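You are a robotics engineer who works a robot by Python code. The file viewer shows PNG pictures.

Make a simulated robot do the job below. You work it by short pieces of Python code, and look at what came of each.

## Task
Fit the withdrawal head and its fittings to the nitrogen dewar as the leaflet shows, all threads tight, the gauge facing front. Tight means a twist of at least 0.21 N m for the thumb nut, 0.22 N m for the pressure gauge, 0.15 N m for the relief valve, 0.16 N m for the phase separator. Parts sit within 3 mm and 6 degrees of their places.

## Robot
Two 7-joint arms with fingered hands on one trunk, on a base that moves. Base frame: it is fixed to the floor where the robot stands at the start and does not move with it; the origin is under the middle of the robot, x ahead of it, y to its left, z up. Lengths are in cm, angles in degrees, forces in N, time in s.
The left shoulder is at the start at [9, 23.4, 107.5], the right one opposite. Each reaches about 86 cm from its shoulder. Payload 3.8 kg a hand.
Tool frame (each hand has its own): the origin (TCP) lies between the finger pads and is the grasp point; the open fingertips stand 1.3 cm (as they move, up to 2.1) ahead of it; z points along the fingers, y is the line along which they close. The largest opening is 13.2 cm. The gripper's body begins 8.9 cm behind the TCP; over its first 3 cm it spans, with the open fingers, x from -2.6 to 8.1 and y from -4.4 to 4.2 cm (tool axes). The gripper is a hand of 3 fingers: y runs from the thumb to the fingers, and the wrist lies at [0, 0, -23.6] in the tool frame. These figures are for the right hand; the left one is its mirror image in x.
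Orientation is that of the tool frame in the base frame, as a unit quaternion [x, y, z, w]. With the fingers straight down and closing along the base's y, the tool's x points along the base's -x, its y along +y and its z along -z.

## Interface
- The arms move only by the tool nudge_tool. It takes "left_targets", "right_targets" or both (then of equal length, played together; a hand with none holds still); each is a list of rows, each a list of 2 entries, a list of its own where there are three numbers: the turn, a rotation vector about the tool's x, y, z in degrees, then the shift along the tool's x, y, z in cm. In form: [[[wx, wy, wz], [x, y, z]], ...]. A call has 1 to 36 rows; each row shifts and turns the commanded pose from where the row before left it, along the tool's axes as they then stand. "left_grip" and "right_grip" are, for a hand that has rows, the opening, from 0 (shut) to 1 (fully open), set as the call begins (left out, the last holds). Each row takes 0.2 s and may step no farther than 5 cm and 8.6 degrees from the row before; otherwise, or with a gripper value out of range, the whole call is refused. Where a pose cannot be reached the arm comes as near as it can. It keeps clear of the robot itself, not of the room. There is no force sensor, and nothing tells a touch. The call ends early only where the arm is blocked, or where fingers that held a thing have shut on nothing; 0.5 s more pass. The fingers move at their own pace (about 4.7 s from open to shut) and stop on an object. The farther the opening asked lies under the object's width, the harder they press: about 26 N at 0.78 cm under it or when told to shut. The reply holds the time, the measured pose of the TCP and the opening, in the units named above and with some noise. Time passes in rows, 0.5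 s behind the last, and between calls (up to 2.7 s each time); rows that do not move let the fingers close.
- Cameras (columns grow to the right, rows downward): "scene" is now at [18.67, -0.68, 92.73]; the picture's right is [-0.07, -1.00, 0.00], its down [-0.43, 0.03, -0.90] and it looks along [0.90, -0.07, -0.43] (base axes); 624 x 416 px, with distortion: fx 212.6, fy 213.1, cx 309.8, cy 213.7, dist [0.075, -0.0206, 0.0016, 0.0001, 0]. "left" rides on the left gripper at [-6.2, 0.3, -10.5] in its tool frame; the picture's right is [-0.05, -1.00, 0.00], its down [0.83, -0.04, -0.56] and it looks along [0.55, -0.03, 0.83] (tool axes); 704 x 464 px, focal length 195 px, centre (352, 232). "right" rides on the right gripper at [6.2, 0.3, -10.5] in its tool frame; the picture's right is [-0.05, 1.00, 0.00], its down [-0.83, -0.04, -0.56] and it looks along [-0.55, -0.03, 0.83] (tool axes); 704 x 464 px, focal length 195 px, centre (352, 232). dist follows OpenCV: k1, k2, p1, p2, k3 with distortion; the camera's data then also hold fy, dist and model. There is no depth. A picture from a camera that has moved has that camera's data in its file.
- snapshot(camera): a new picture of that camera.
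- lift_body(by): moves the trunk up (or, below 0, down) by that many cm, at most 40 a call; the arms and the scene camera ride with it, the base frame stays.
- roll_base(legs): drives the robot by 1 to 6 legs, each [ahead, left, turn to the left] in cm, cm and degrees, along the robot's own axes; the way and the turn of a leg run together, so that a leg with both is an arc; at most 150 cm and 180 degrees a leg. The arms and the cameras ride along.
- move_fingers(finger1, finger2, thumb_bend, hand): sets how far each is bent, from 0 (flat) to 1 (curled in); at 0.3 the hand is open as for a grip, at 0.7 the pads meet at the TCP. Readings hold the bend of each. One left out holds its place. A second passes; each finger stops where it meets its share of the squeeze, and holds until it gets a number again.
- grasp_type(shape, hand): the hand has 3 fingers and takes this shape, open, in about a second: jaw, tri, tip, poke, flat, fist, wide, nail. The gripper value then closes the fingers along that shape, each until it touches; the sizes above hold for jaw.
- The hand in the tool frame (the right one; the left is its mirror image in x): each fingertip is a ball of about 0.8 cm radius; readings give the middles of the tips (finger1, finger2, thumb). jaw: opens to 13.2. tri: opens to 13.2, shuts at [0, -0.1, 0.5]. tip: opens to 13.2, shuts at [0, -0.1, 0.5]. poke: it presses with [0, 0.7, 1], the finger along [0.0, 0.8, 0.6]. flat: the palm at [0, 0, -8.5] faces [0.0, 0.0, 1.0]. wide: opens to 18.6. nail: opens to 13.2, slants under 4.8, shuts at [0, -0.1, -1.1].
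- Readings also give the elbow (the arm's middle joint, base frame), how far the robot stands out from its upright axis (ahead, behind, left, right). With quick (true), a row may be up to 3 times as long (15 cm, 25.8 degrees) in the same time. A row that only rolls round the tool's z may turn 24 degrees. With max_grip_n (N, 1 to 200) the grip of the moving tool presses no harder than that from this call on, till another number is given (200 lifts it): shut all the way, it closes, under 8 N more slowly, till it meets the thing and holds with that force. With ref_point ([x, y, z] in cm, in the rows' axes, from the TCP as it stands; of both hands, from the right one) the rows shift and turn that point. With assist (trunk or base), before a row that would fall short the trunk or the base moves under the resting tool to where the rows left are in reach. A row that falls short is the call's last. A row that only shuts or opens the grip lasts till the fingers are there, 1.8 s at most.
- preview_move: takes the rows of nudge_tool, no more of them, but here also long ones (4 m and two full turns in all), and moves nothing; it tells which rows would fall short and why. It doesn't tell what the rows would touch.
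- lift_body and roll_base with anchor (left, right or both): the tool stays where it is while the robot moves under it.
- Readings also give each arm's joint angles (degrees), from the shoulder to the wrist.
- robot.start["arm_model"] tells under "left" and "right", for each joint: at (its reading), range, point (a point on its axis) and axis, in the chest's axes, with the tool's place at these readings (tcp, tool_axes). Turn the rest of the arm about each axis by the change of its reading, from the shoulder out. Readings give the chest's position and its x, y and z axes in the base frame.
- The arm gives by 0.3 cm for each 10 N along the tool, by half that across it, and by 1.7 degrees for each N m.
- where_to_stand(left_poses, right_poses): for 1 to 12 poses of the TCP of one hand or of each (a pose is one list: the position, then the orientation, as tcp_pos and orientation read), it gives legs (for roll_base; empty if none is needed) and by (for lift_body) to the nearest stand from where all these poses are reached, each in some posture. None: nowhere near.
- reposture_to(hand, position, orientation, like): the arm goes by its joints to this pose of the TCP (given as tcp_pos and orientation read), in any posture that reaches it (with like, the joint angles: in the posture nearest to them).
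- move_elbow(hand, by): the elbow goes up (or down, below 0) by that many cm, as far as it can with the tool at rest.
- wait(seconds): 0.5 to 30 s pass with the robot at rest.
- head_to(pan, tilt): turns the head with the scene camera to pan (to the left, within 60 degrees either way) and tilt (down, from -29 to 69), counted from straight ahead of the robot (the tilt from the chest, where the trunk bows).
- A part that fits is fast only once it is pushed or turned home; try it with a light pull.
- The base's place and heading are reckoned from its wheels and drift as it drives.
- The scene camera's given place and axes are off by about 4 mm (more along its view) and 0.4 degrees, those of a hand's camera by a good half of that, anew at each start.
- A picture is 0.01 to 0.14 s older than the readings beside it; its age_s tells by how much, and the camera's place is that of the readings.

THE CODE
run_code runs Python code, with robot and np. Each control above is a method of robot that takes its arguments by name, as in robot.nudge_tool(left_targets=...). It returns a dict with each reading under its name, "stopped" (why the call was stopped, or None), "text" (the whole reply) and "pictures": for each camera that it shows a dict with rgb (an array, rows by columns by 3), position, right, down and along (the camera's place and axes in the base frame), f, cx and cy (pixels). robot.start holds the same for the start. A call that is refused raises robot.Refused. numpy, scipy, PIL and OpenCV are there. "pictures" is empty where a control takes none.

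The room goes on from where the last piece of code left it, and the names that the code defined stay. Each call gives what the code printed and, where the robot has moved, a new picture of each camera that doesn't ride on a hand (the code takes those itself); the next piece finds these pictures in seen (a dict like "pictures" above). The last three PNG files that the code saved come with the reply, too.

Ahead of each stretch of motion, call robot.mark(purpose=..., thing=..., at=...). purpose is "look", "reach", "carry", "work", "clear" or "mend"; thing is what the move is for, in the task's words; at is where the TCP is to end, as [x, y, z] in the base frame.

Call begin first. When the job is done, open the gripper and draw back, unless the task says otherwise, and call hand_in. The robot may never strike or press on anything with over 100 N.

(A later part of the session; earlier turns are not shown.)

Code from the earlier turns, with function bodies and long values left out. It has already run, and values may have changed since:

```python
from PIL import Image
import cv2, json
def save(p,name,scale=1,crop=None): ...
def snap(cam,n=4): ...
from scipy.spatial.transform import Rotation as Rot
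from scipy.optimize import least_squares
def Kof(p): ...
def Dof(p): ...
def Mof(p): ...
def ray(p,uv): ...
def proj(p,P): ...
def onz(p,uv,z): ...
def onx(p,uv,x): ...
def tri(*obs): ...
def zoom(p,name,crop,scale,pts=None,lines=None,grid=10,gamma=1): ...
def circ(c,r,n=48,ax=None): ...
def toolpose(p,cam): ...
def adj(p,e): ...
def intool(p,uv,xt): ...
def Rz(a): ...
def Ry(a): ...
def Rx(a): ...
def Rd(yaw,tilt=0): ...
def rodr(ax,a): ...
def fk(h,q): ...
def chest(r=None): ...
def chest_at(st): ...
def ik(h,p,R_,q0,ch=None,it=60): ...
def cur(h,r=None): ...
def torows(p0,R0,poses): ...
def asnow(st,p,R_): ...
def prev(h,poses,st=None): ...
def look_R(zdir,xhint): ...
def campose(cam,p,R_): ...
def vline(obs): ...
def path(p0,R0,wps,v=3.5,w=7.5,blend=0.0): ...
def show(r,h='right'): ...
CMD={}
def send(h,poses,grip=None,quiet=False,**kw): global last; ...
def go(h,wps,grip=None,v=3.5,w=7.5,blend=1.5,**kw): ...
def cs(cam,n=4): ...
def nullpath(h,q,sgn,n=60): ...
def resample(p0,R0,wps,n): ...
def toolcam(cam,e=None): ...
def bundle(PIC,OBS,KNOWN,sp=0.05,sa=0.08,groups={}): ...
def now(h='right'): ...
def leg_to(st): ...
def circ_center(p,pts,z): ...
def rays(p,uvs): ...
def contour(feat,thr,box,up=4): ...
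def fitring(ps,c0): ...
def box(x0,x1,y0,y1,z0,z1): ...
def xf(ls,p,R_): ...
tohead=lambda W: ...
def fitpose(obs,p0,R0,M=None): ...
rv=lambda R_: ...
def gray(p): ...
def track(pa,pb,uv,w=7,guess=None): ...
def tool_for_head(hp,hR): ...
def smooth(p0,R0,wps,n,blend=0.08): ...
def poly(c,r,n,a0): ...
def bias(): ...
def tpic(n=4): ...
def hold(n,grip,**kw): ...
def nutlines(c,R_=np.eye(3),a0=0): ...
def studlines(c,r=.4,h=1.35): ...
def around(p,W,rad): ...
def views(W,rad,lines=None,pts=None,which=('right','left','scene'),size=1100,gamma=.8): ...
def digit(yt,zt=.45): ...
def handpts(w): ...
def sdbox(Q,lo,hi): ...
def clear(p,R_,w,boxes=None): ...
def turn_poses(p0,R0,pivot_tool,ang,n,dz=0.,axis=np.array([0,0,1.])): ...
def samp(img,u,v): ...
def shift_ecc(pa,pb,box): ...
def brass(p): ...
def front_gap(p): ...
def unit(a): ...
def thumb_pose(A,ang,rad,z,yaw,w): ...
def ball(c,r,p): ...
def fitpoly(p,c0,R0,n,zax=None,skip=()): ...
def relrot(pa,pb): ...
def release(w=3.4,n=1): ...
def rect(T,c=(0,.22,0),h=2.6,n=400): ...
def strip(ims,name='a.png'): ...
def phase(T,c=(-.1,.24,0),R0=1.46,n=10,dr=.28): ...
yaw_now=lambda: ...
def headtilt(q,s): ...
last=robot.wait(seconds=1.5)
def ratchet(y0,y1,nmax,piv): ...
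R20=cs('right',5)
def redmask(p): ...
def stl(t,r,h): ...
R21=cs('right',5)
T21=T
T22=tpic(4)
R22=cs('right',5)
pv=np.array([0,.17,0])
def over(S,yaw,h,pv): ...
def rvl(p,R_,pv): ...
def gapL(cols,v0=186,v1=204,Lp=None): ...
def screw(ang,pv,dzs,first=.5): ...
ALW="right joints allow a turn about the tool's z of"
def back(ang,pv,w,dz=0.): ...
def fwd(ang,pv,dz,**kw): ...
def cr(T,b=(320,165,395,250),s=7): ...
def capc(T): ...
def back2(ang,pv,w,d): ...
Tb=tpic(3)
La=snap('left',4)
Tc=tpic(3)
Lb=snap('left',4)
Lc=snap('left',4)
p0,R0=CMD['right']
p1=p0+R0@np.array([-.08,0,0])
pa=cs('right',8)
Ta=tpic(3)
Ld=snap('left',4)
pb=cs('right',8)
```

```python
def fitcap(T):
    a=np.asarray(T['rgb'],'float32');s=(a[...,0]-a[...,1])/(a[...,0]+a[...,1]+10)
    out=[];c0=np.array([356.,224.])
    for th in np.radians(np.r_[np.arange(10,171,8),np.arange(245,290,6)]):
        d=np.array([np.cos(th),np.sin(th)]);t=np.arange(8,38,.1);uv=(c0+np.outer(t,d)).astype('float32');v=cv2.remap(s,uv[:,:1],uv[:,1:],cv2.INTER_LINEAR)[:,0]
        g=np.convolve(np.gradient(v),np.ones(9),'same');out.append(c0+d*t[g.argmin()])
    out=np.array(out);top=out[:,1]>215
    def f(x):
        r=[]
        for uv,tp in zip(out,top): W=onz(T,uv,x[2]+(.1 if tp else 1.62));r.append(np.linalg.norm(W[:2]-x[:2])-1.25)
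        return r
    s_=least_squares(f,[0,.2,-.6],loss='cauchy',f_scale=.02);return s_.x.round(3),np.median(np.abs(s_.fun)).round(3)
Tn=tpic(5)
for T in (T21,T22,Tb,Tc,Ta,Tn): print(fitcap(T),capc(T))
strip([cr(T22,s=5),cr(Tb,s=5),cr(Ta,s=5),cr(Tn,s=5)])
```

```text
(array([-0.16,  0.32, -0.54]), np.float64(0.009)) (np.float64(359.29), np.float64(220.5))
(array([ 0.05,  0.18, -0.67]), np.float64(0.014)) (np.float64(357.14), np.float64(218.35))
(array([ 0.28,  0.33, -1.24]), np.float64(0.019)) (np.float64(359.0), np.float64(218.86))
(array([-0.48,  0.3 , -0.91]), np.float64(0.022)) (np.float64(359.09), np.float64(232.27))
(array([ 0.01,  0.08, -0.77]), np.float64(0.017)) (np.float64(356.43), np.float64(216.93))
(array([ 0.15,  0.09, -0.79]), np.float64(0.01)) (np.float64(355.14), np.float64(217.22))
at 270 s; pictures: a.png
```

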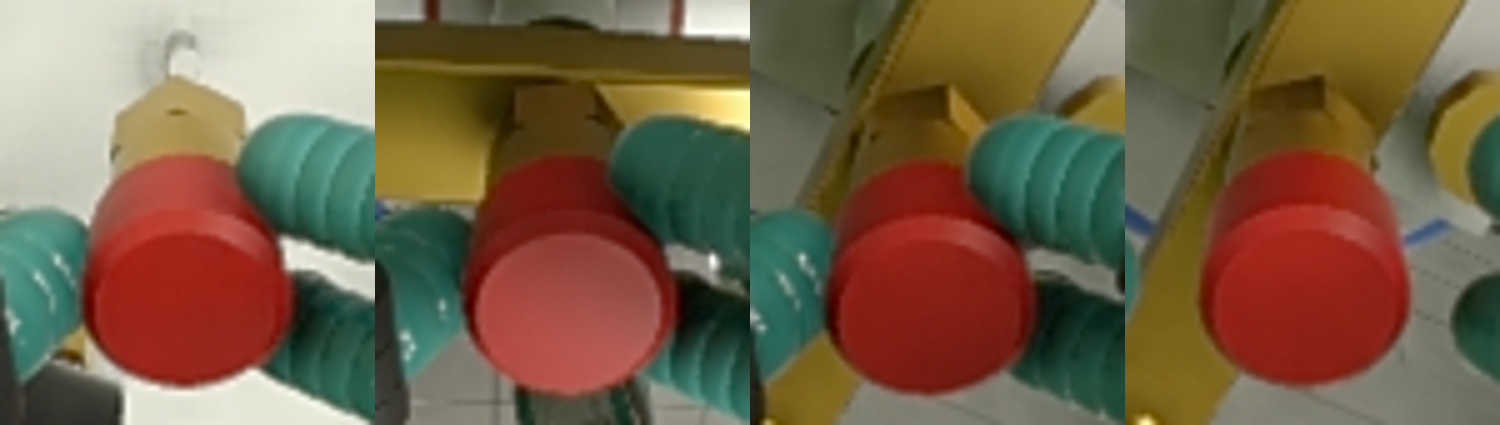

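```python
robot.mark(purpose="work",thing="relief valve",at=[68.4,45.3,99.5])
p0,R0=CMD['right'];c0=np.array([.15,.09,0]);A=p0+R0@c0
ps=[(p0,R0)]*5
for i in range(1,6):
    R_=Rz(-7*i)@R0;c=c0+np.array([.22,.04,0])*min(1,i/2.5);ps.append((A-R_@c,R_))
r=send('right',ps,grip=0,max_grip_n=26)
pa=cs('right',8);Te=tpic(3);print(fitcap(Te),capc(Te));Le=snap('left',4)
strip([cr(Ld,(125,180,195,265),6),cr(Le,(125,180,195,265),6),cr(Te,s=6)],'b.png')
```

```text
t 274.0 stopped None | tcp [68.39 45.01 99.35] z [-0.006, -0.008, -1.0] yaw 83.03 | w 1.84 [[1.22, 1.14, 0.3], [-1.19, 1.74, 0.52], [0.01, -1.7, 0.33]] | q [101.8, 33.7, -80.1, 74.5, -80.5, 87.4, 88.2] elb [61.2, 16.33, 124.24]
   err [-0.26 -0.56 -0.19] [-0.47  0.35  0.03]
(array([-0.16,  0.19, -0.82]), np.float64(0.012)) (np.float64(357.64), np.float64(221.72))
at 274 s; pictures: scene, b.png
```

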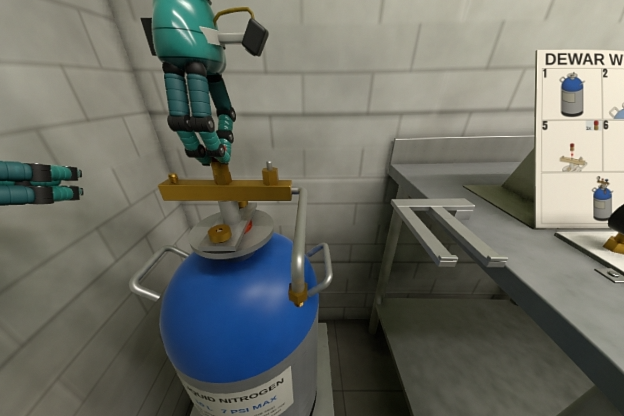

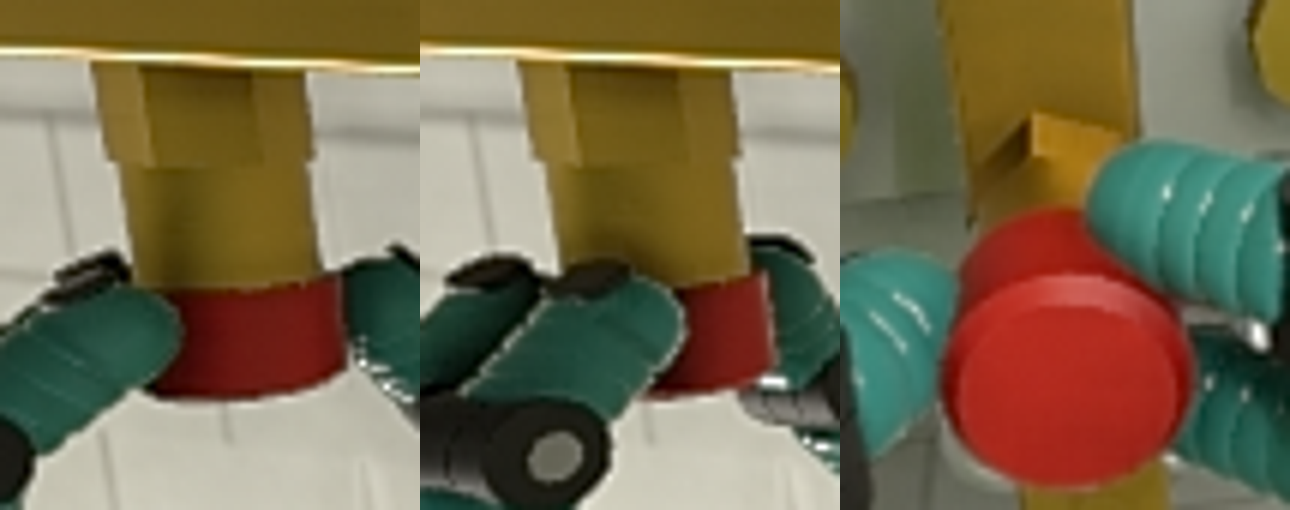

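```python
robot.mark(purpose="clear",thing="relief valve",at=[68.3,45.3,104])
r=hold(1,4.4/13.2)
pb=cs('right',8)
print(relrot(pa,pb),relrot(pb,pa))
print(np.degrees(Rot.from_matrix(Mof(pb)@Mof(pa).T).as_rotvec()),fitcap(tpic(3)))
GC=np.array([62.1,-11.58,90.93]);ey,ez,ex=np.eye(3)[1],np.eye(3)[2],np.eye(3)[0]
def gaugel(c,yaw=0,R=2.6,f=-1.14,b=1.14):
    M=Rz(yaw);return [circ(c+M@ex*f,R,ax=(M@ey,ez)),circ(c+M@ex*b,R,ax=(M@ey,ez)),poly(c-[0,0,5.3],1.2,6,yaw),poly(c-[0,0,3.7],1.2,6,yaw)]
for p,fn in ((R20,'a.png'),(R21,'b.png'),(R22,'c.png')):
    b=around(p,GC-[0,0,1],5);zoom(p,fn,b,900/max(b[2]-b[0],b[3]-b[1]),lines=gaugel(GC),gamma=.7)
```

```text
t 275.2 stopped None | tcp [68.61 45.62 99.26] z [-0.002, -0.001, -1.0] yaw 82.78 | w 4.51 [[1.19, 3.22, 0.54], [-1.24, 3.04, 0.48], [0.0, -3.12, 0.44]] | q [102.0, 33.3, -80.1, 74.1, -80.6, 87.1, 88.7] elb [61.53, 16.63, 124.33]
   err [-0.04  0.05 -0.28] [-0.08  0.09 -0.22]
(array([-0.02,  0.46, -0.01]), [0.352, -0.196, -0.389], 26, np.float64(0.075)) (array([ 0.04, -0.46,  0.02]), [-0.358, 0.209, 0.393], 30, np.float64(0.099))
[ 0.37 -0.22 -0.35] (array([ 0.44,  0.15, -0.89]), np.float64(0.013))
at 275 s; pictures: scene, a.png, b.png, c.png
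```

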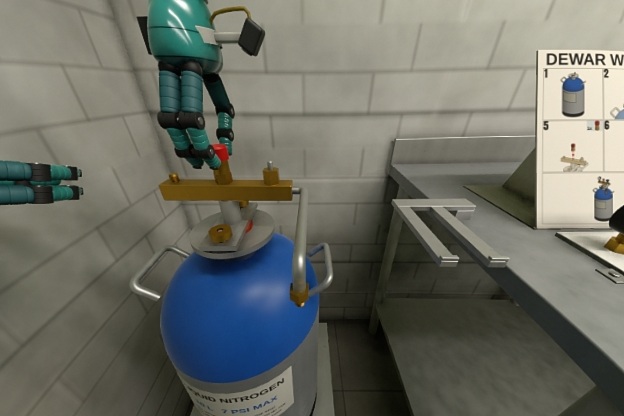

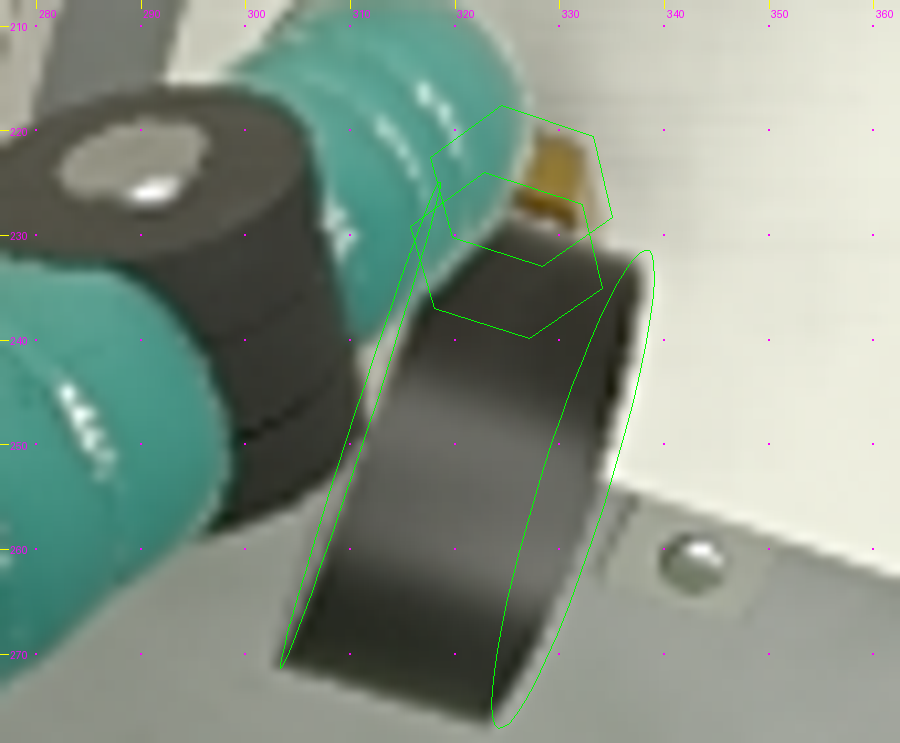

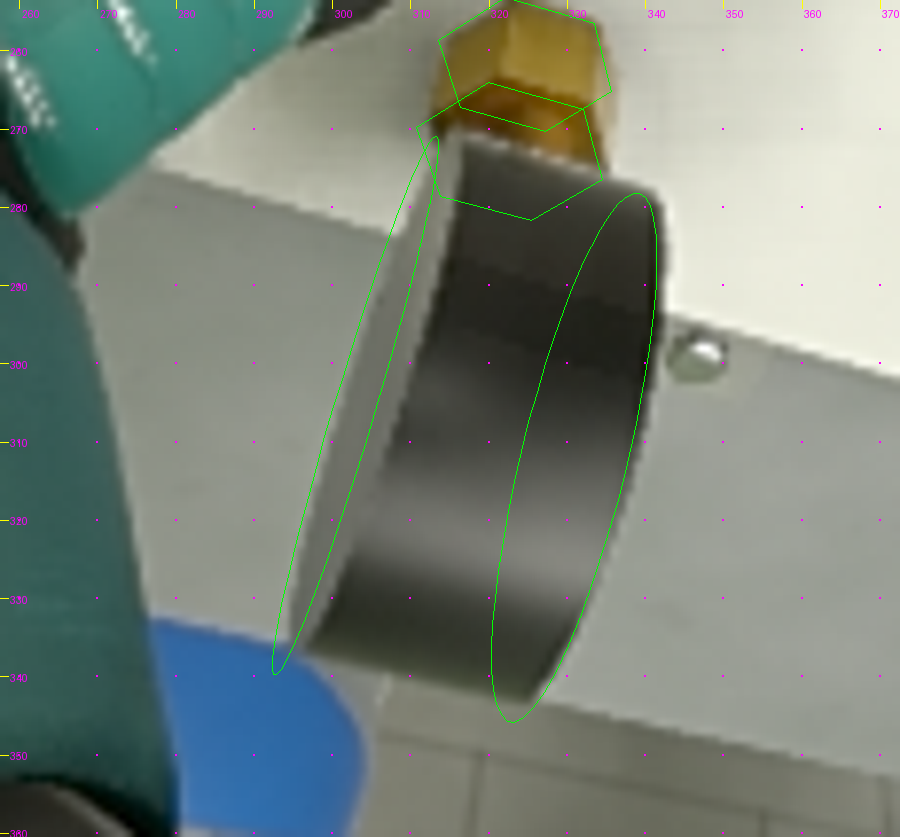

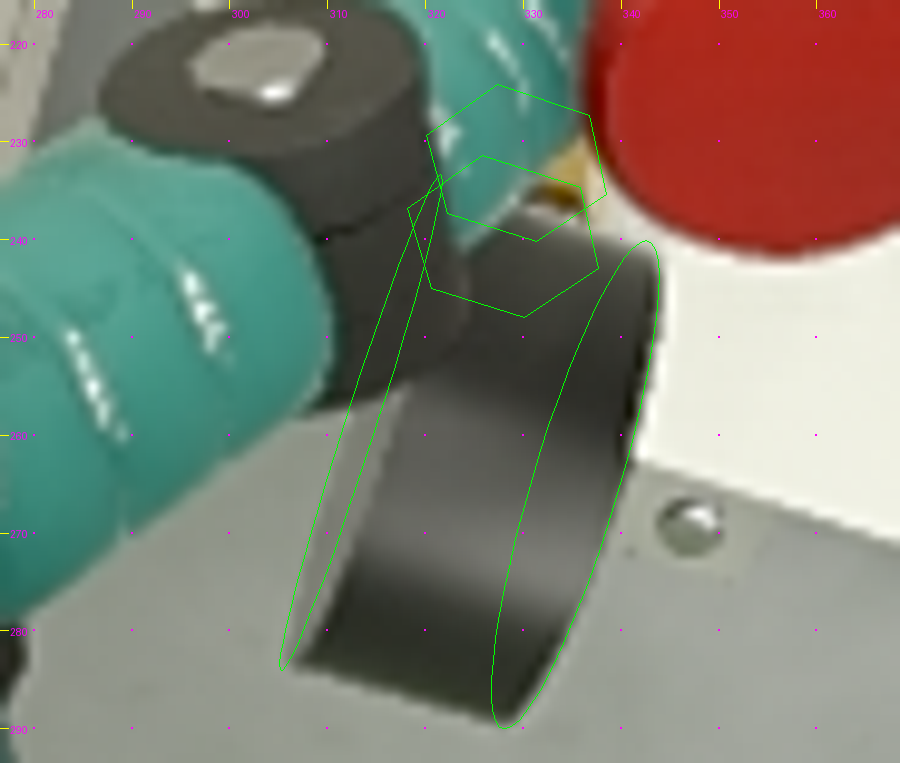

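```python
GC=np.array([62.03,-11.62,90.93])
p0,R0=CMD['right']
wps=[(p0+[0,0,4.5],R0),(np.array([63,30,104.5]),Rd(86,0)),(np.array([61.5,-5,101.]),Rd(90,0)),(GC+[.3,.05,5.5],Rd(90,0))]
ps=path(p0,R0,wps,4.2,7.5,.7);print(len(ps),prev('right',ps));print(np.array([p for p,_ in ps[:4]]))
robot.mark(purpose="reach",thing="pressure gauge",at=[62.0,-11.6,92.3])
send('right',ps)
R23=cs('right',6);pn,Rn=toolpose(snap('right',6),'right');print(pn)
b=around(R23,GC-[0,0,1],5);zoom(R23,'a.png',b,1000/max(b[2]-b[0],b[3]-b[1]),lines=gaugel(GC,0,2.55,-1.08,1.08),gamma=.7)
```

```text
17 every row is in reach
right fingertips at the last pose, as now bent (base frame): [[58.9, -12.8, 96.1], [59.1, -10.4, 96.1], [65.2, -11.6, 96.2]]
[[ 68.65  45.57 101.55]
 [ 68.05  43.91 103.86]
 [ 66.76  40.35 104.19]
 [ 65.39  36.57 104.31]]
t 279.1 stopped None | tcp [ 61.9  -11.79  96.4 ] z [-0.001, -0.001, -1.0] yaw 89.35 | w 4.44 [[1.21, 3.03, 0.43], [-1.24, 3.04, 0.48], [0.0, -3.12, 0.44]] | q [78.9, 124.3, -91.3, 115.6, -75.5, 68.1, 25.5] elb [35.2, -21.06, 130.31]
   err [-0.43 -0.22 -0.03] [-0.08  0.08 -0.65]
[ 61.87 -11.85  96.4 ]
at 279 s; pictures: scene, a.png
```

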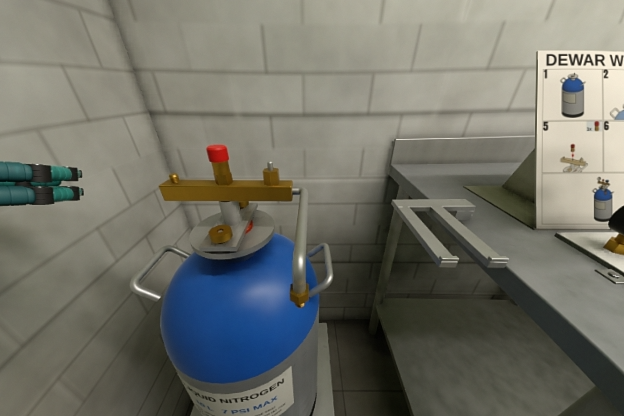

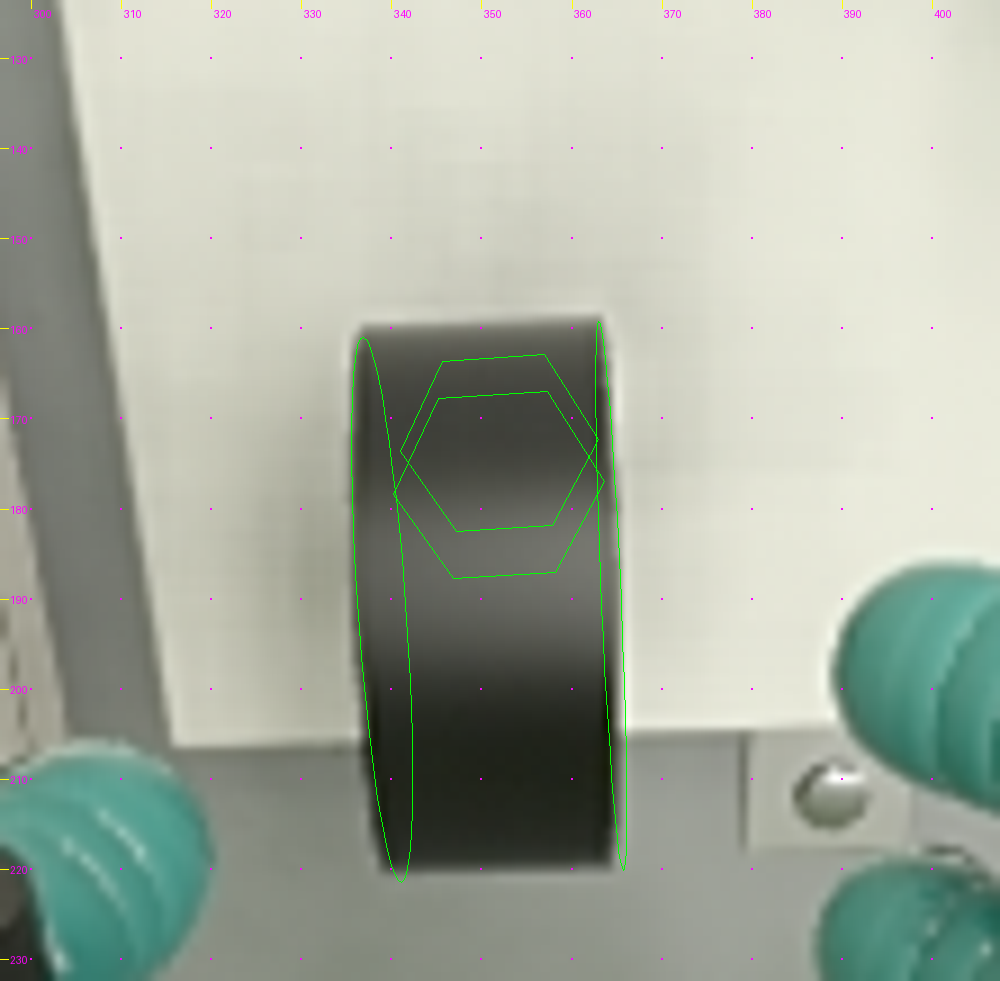

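```python
p0,R0=CMD['right'];d=np.array([.2,.2,-4.1]);R1_=Rz(-.8)@R0
go('right',[(p0+d*[1,1,.5],R1_),(p0+d,R1_)],v=1.7,blend=.6,grip=3.6/13.2)
def gaugeT(c,yaw=0,R=2.55,h=1.08):
    M=Rz(yaw);c=np.array(c,float);return [circ(c+M@ey*s*h,R,ax=(M@ex,ez)) for s in (-1,1)]+[poly(c+[0,0,5.3],1.15,6,yaw+30)]
T24=tpic(4);zoom(T24,'a.png',(290,150,420,280),7,lines=gaugeT([0,.03,1.37]),gamma=.7)
```

```text
t 280.4 stopped None | tcp [ 62.09 -11.33  92.37] z [-0.001, -0.001, -1.0] yaw 88.87 | w 3.61 [[1.2, 2.62, 0.47], [-1.23, 2.61, 0.46], [0.07, -2.73, 0.41]] | q [75.2, 120.7, -94.6, 115.3, -78.2, 60.9, 27.8] elb [37.44, -20.81, 129.79]
   err [-0.44  0.04  0.04] [-0.08  0.08 -0.33]
at 280 s; pictures: scene, a.png
```

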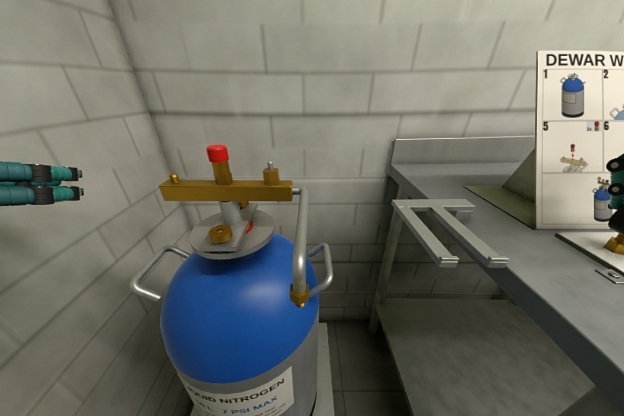

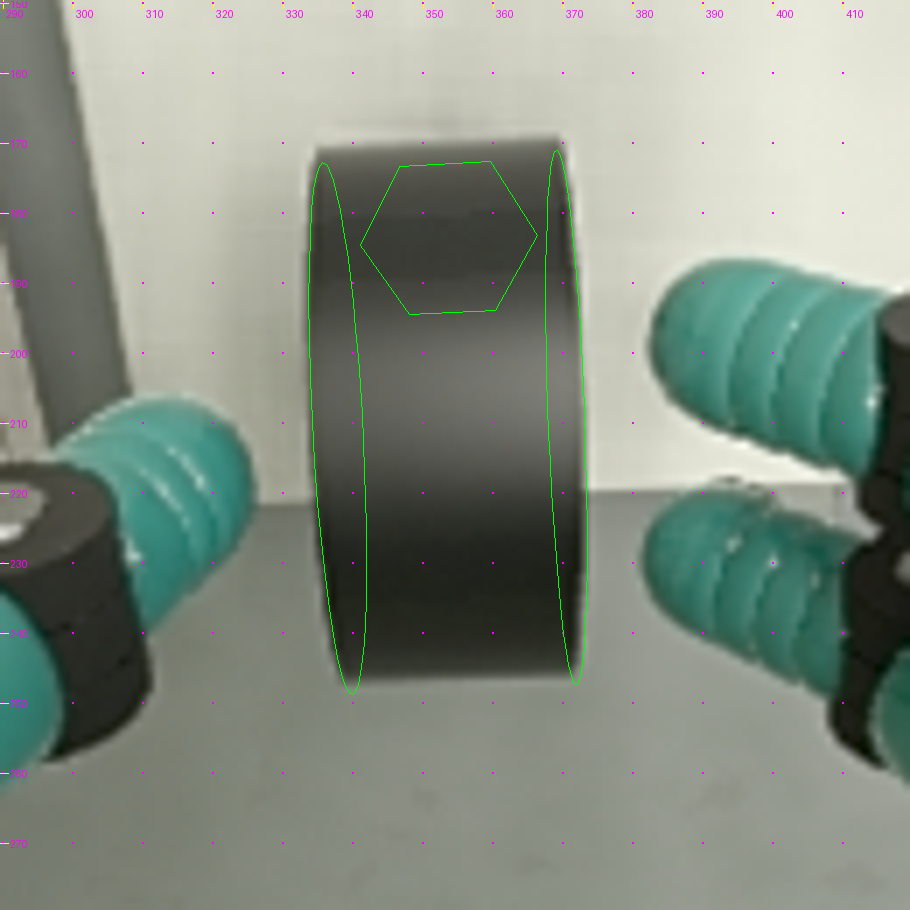

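```python
p0,R0=CMD['right'];p1=p0+R0@np.array([.11,0,0])
send('right',[(p1,R0)]*4,grip=0,max_grip_n=15)
T=tpic(4);zoom(T,'a.png',(290,150,420,280),5,lines=gaugeT([0,.03,1.37]),gamma=.7)
if 1.5<last['right_gripper_width']<2.4:
    robot.mark(purpose="carry",thing="pressure gauge",at=[68.5,52.3,102.5])
    go('right',[(p1+[0,0,2.2],R0),(p1+[0,0,5],R0)],v=1.3,blend=0)
T25=tpic(4);zoom(T25,'b.png',(290,150,420,280),5,lines=gaugeT([0,.03,1.37]),gamma=.7);R25=cs('right',5)
gv=np.array([0,.03,0]);p0,R0=CMD['right'];OFFD=np.array([.15,.05,.15])
GS=np.array([68.21,45.24,96.14])+Rz(-2.5)@np.array([0,7,0])
wps=[(np.array([60.5,-7,103.]),Rd(98,0)),(np.array([58.5,3,106.]),Rd(135,0)),(np.array([59,22,107.]),Rd(215,0)),(np.array([60.5,44,107.]),Rd(300,0)),(np.array([64,51,106.5]),Rd(325,0)),over(GS,335,6.67+2.2,gv),over(GS,335,6.67+.6,gv)]
ps=path(p0,R0,wps,3.6,13,1.);print(len(ps))
print(prev('right',ps));print(np.array([p for p,_ in ps]).round(1)[-8:])
```

```text
t 281.7 stopped None | tcp [ 62.06 -11.41  92.22] z [-0.001, -0.001, -1.0] yaw 88.87 | w 1.94 [[1.25, 1.76, 0.44], [-1.27, 1.79, 0.48], [0.03, -1.61, 0.4]] | q [75.2, 120.6, -94.7, 115.1, -78.2, 60.8, 27.7] elb [37.44, -20.81, 129.79]
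   err [-0.47  0.07 -0.11] [-0.08  0.08 -0.33]
t 283.1 stopped None | tcp [ 62.1  -11.48  97.39] z [-0.001, -0.001, -1.0] yaw 88.87 | w 1.93 [[1.25, 1.76, 0.44], [-1.27, 1.79, 0.48], [0.03, -1.61, 0.4]] | q [81.2, 124.6, -91.3, 115.4, -75.3, 70.4, 26.2] elb [34.96, -20.87, 130.46]
   err [-0.43 -0.    0.06] [-0.08  0.08 -0.33]
23
every row is in reach
right fingertips at the last pose, as now bent (base frame): [[68.3, 54.5, 102.9], [70.4, 53.4, 102.9], [67.9, 50.9, 103.0]]
[[ 59.9  35.9 107. ]
 [ 60.2  39.2 107. ]
 [ 60.5  42.5 107. ]
 [ 61.5  45.8 106.9]
 [ 63.1  48.8 106.6]
 [ 65.4  51.  106.1]
 [ 68.1  52.1 104.9]
 [ 68.7  52.3 103.6]]
at 283 s; pictures: scene, a.png, b.png
```

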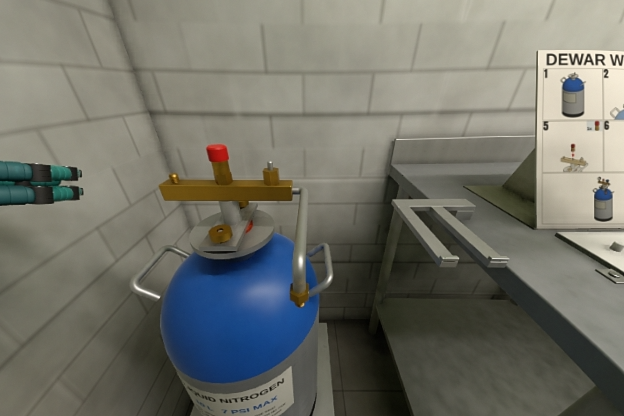

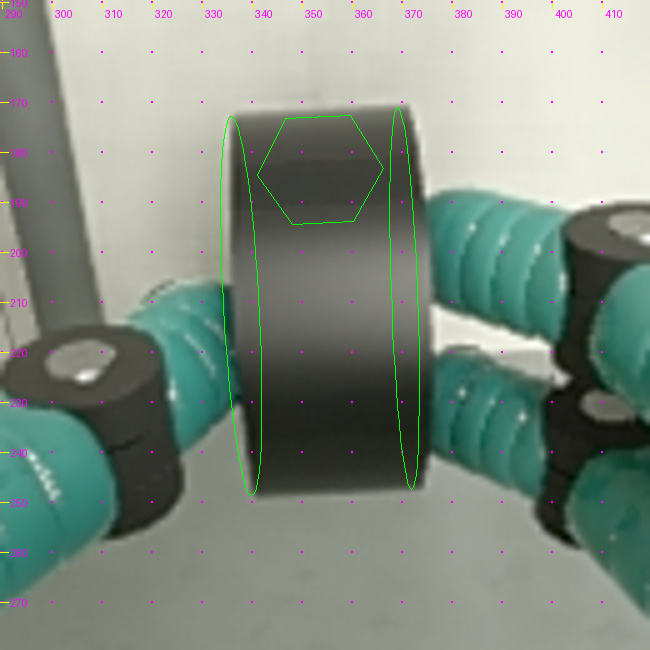

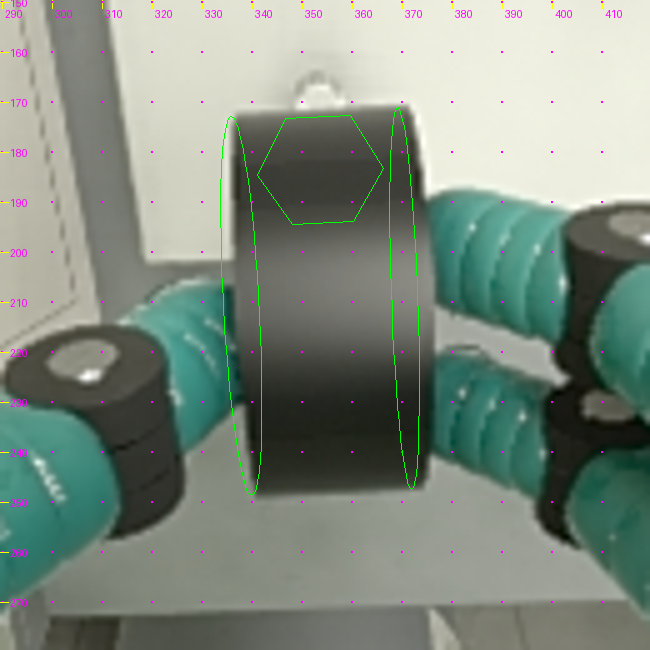

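```python
r=send('right',ps,quick=True);print(r[ALW])
pn,Rn=toolpose(snap('right',6),'right');print(pn,pn+Rn@(gv+[0,0,6.67]))
V=views(GS+[0,0,3.5],6,lines=stl(GS,.5,1.2)+[pn+l@Rn.T for l in gaugeT([0,.1,1.37])])
```

```text
t 288.2 stopped None | tcp [ 68.42  52.35 103.4 ] z [0.002, 0.002, -1.0] yaw -25.18 | w 1.96 [[1.25, 1.76, 0.44], [-1.23, 1.77, 0.43], [0.03, -1.61, 0.4]] | q [105.1, 19.5, -71.5, 53.7, -85.4, 95.4, -168.6] elb [58.18, 24.3, 123.77]
   err [-0.23  0.09 -0.16] [ 0.09 -0.14 -0.18]
[340.0, 0.0]
[ 68.45  52.48 103.32] [68.47 52.5  96.65]
at 288 s; pictures: scene, a.png, b.png, c.png
```

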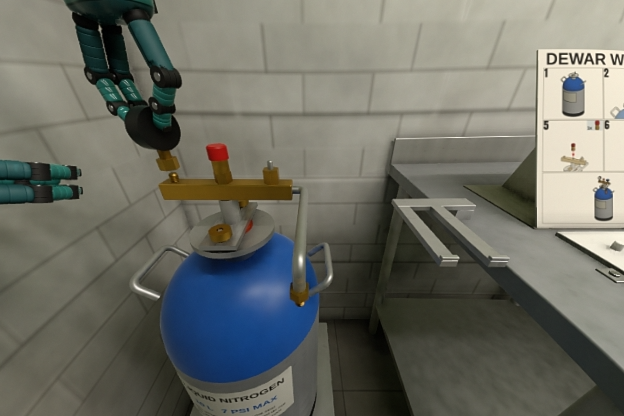

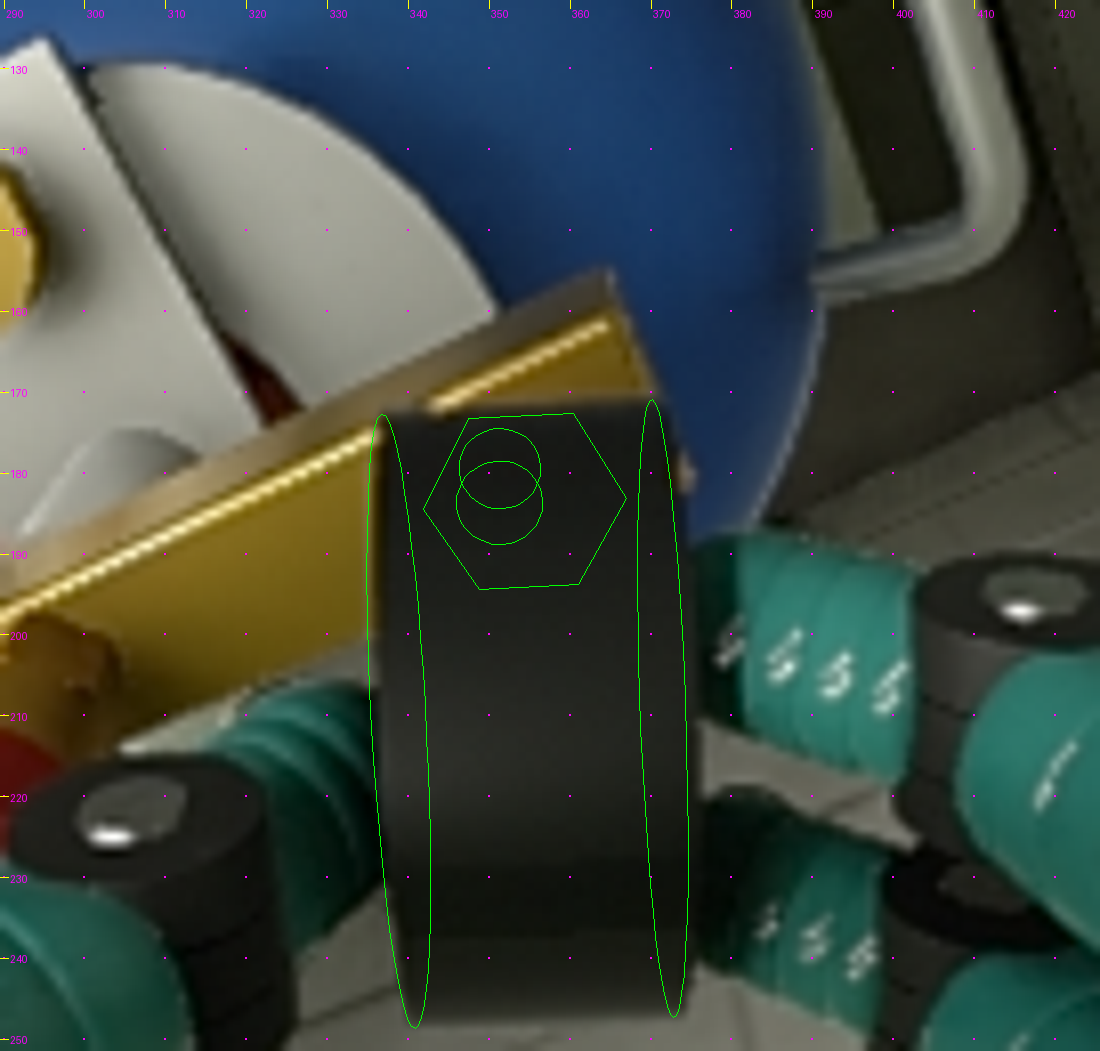

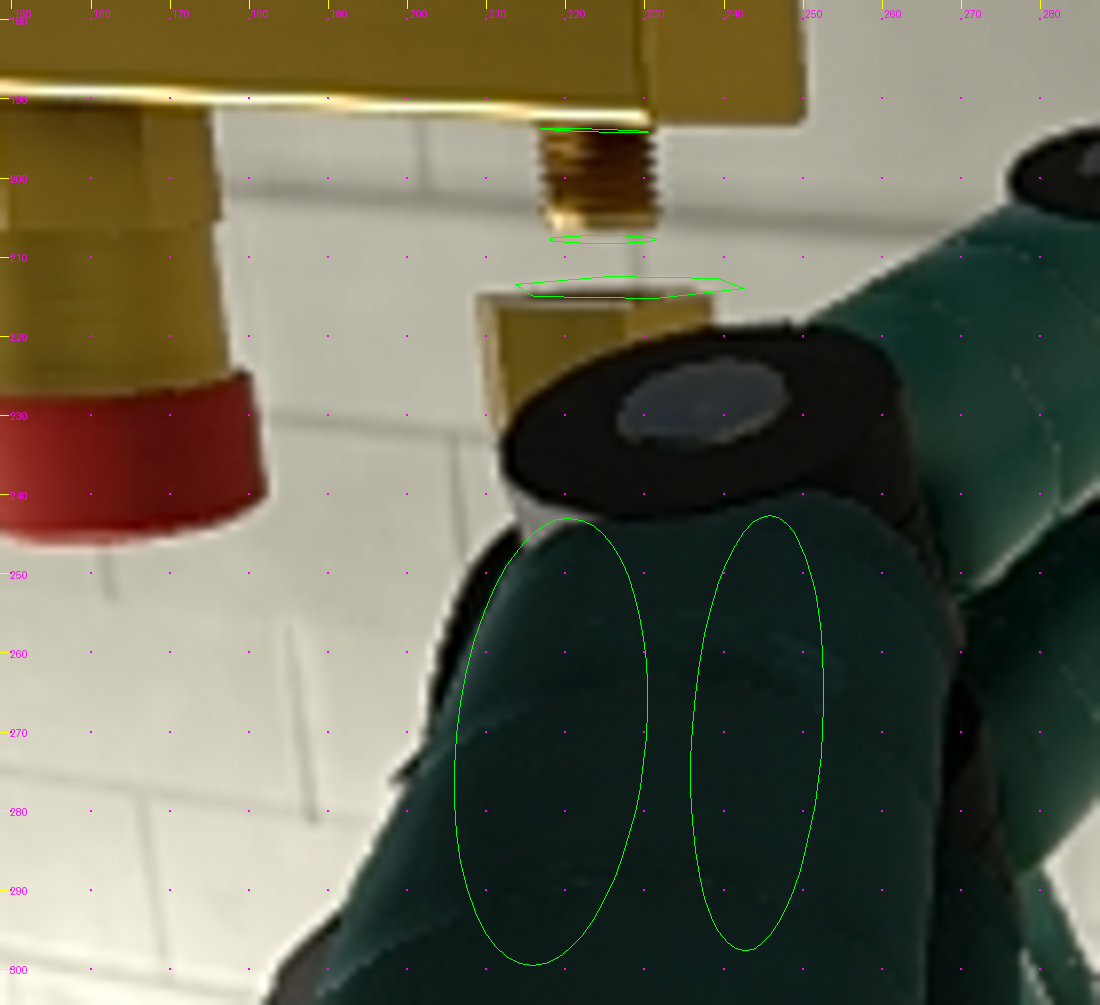

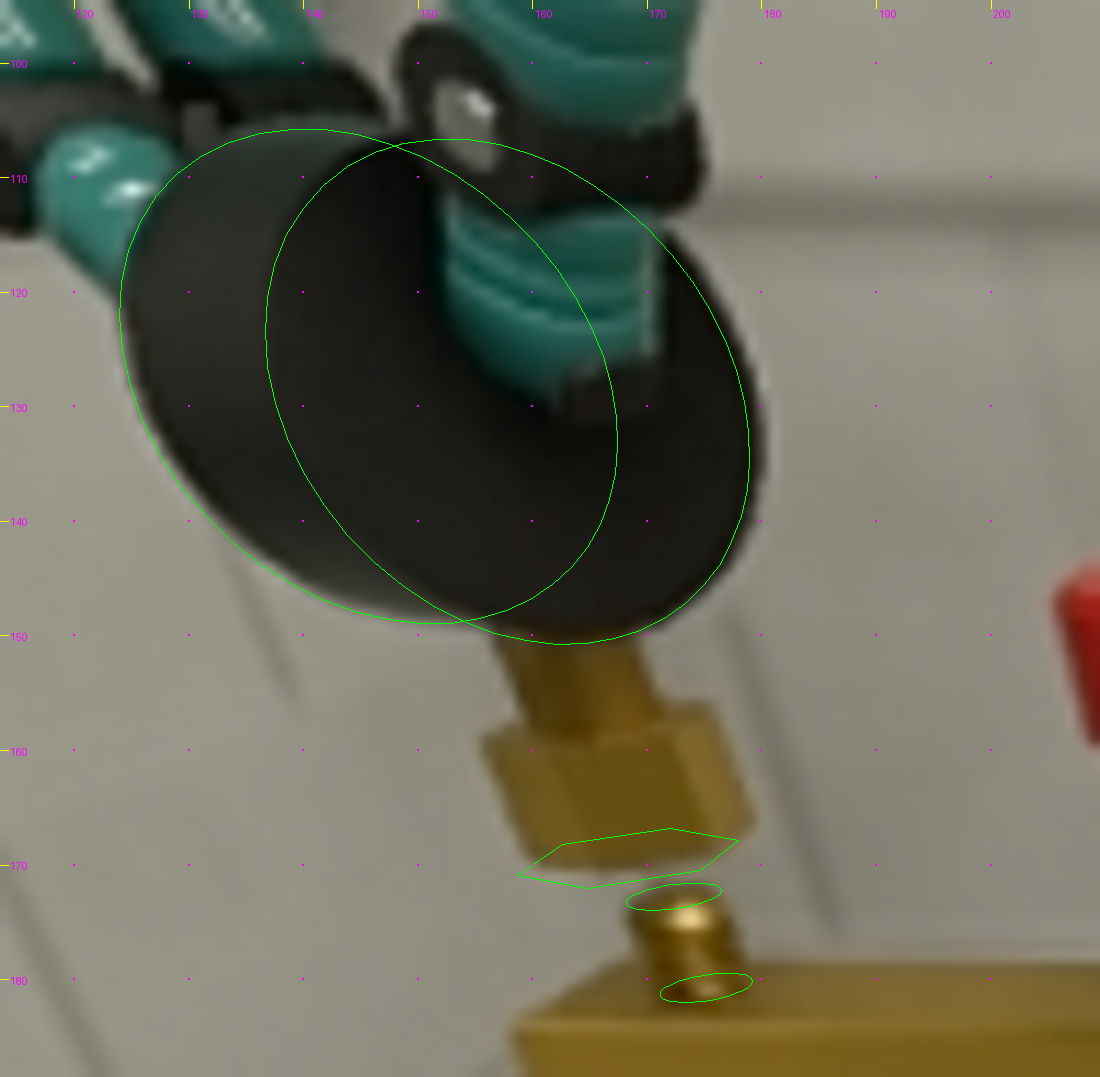

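```python
s_,e=tri((V['left'],(224.7,206.0)),(V['scene'],(172.7,173.2)));b_,e2=tri((V['left'],(224.2,215.2)),(V['scene'],(170.2,168.1)))
print(s_,e,b_,e2,b_-s_)
dc=pn+Rn@np.array([0,.1,1.37]);u1=proj(V['scene'],dc)[0]+[.7,-.3];u2=proj(V['left'],dc)[0]+[-3.8,0]
t_,e3=tri((V['left'],u2),(V['scene'],u1));print(t_,e3,t_-b_,Rn.T@(t_-b_))
```

```text
[68.55 52.22 96.03] [0.17 0.42 0.14 0.24] [68.41 52.22 96.82] [0.14 0.36 0.13 0.21] [-0.14  0.01  0.8 ]
[ 68.31  52.34 101.96] [0.17 0.57 0.36 0.4 ] [-0.09  0.12  5.14] [ 0.13  0.07 -5.14]
at 288 s; pictures: none, as the robot has not moved
```

```python
GS=s_.copy();p0,R0=CMD['right'];d=np.array([.14,-.02,0])
send('right',[(p0+d+[0,0,-.38],R0),(p0+d+[0,0,-.76],R0),(p0+d+[0,0,-1.08],R0),(p0+d+[0,0,-1.38],R0)])
GCOL=[211,212,213,214,233,234,235];print(gapL(GCOL,189,206))
V=views(GS+[0,0,2.5],5,size=800)
```

```text
t 289.4 stopped None | tcp [ 68.54  52.28 102.  ] z [0.002, 0.002, -1.0] yaw -25.29 | w 1.91 [[1.22, 1.88, 0.36], [-1.25, 1.71, 0.44], [0.03, -1.61, 0.4]] | q [103.8, 19.5, -72.0, 54.2, -86.1, 94.1, -168.5] elb [58.66, 24.3, 123.15]
   err [-0.25  0.04 -0.18] [ 0.09 -0.14 -0.29]
(np.float64(6.29), array([-29., -32., -16.,  43.,  14.,  61.,  71.,  71.,  73.,  75.,  35.,  -3., -14., -17., -19., -19., -18.]))
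at 289 s; pictures: scene, a.png, b.png, c.png
```

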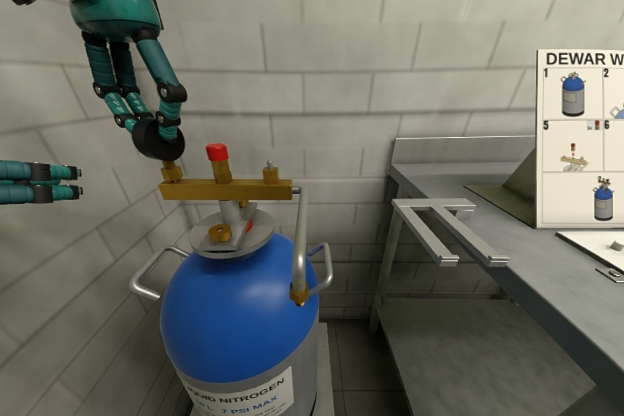

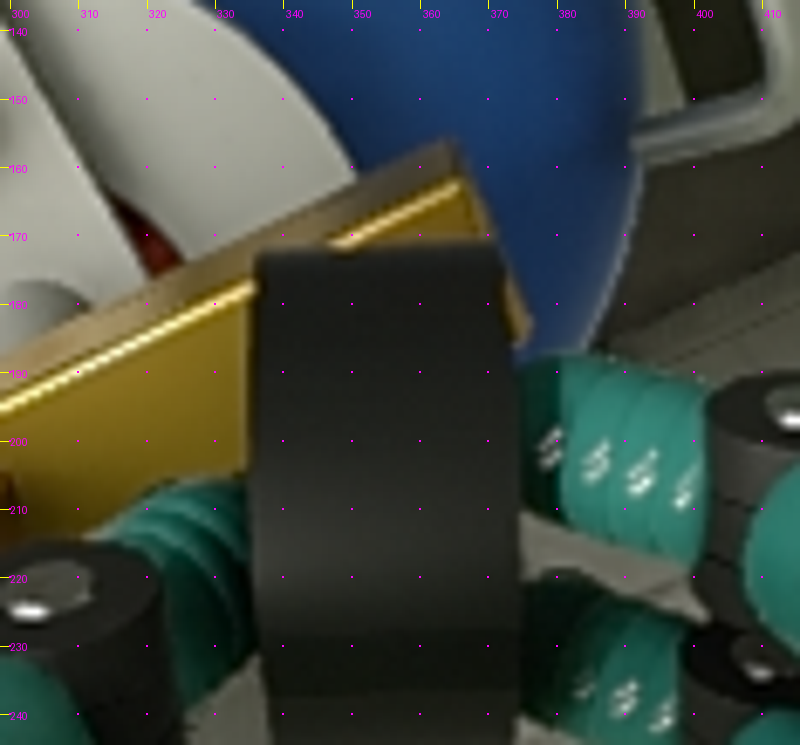

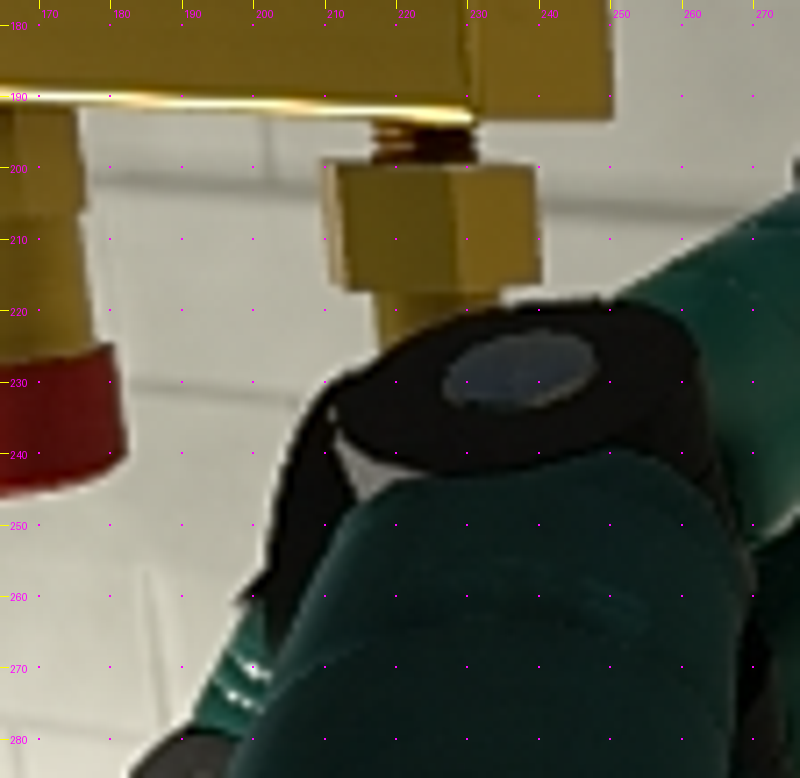

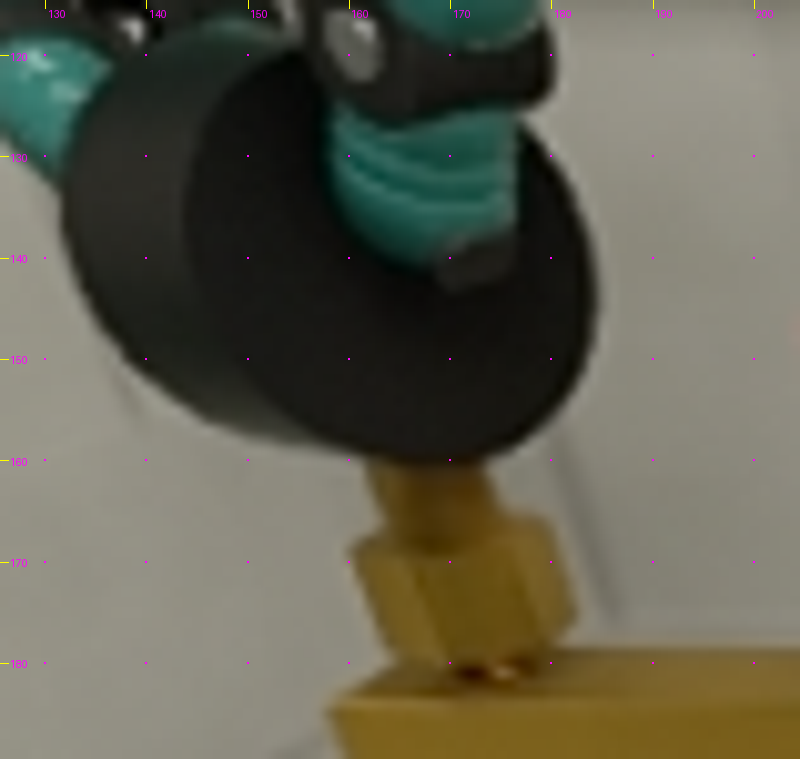

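```python
gv=np.array([.03,.13,0])
robot.mark(purpose="work",thing="pressure gauge",at=[68.5,52.3,101.5])
ps=screw(-247,gv,([0,.25,1],[0,-.26,-.33]));ps=[(p+np.array([0,-.12,0])*min(1,(i+1)/3),R_) for i,(p,R_) in enumerate(ps)]
r=send('right',ps,quick=True);print(r[ALW],gapL(GCOL,189,206))
V=views(GS+[0,0,3.5],6,size=800)
```

```text
t 292.1 stopped None | tcp [ 68.65  52.38 101.81] z [-0.003, -0.006, -1.0] yaw 87.57 | w 1.91 [[1.17, 1.66, 0.41], [-1.24, 1.78, 0.5], [0.03, -1.61, 0.4]] | q [106.6, 19.6, -78.5, 52.8, -79.9, 91.1, 77.5] elb [58.25, 24.23, 124.48]
   err [-0.3   0.11 -0.04] [-0.32  0.17 -0.43]
[90.0, -250.0] (np.float64(4.99), array([-29., -32., -17.,  39.,  15.,  60.,  70.,  71.,  70.,  13., -11., -18., -21., -21., -20., -21., -20.]))
at 292 s; pictures: scene, a.png, b.png, c.png
```

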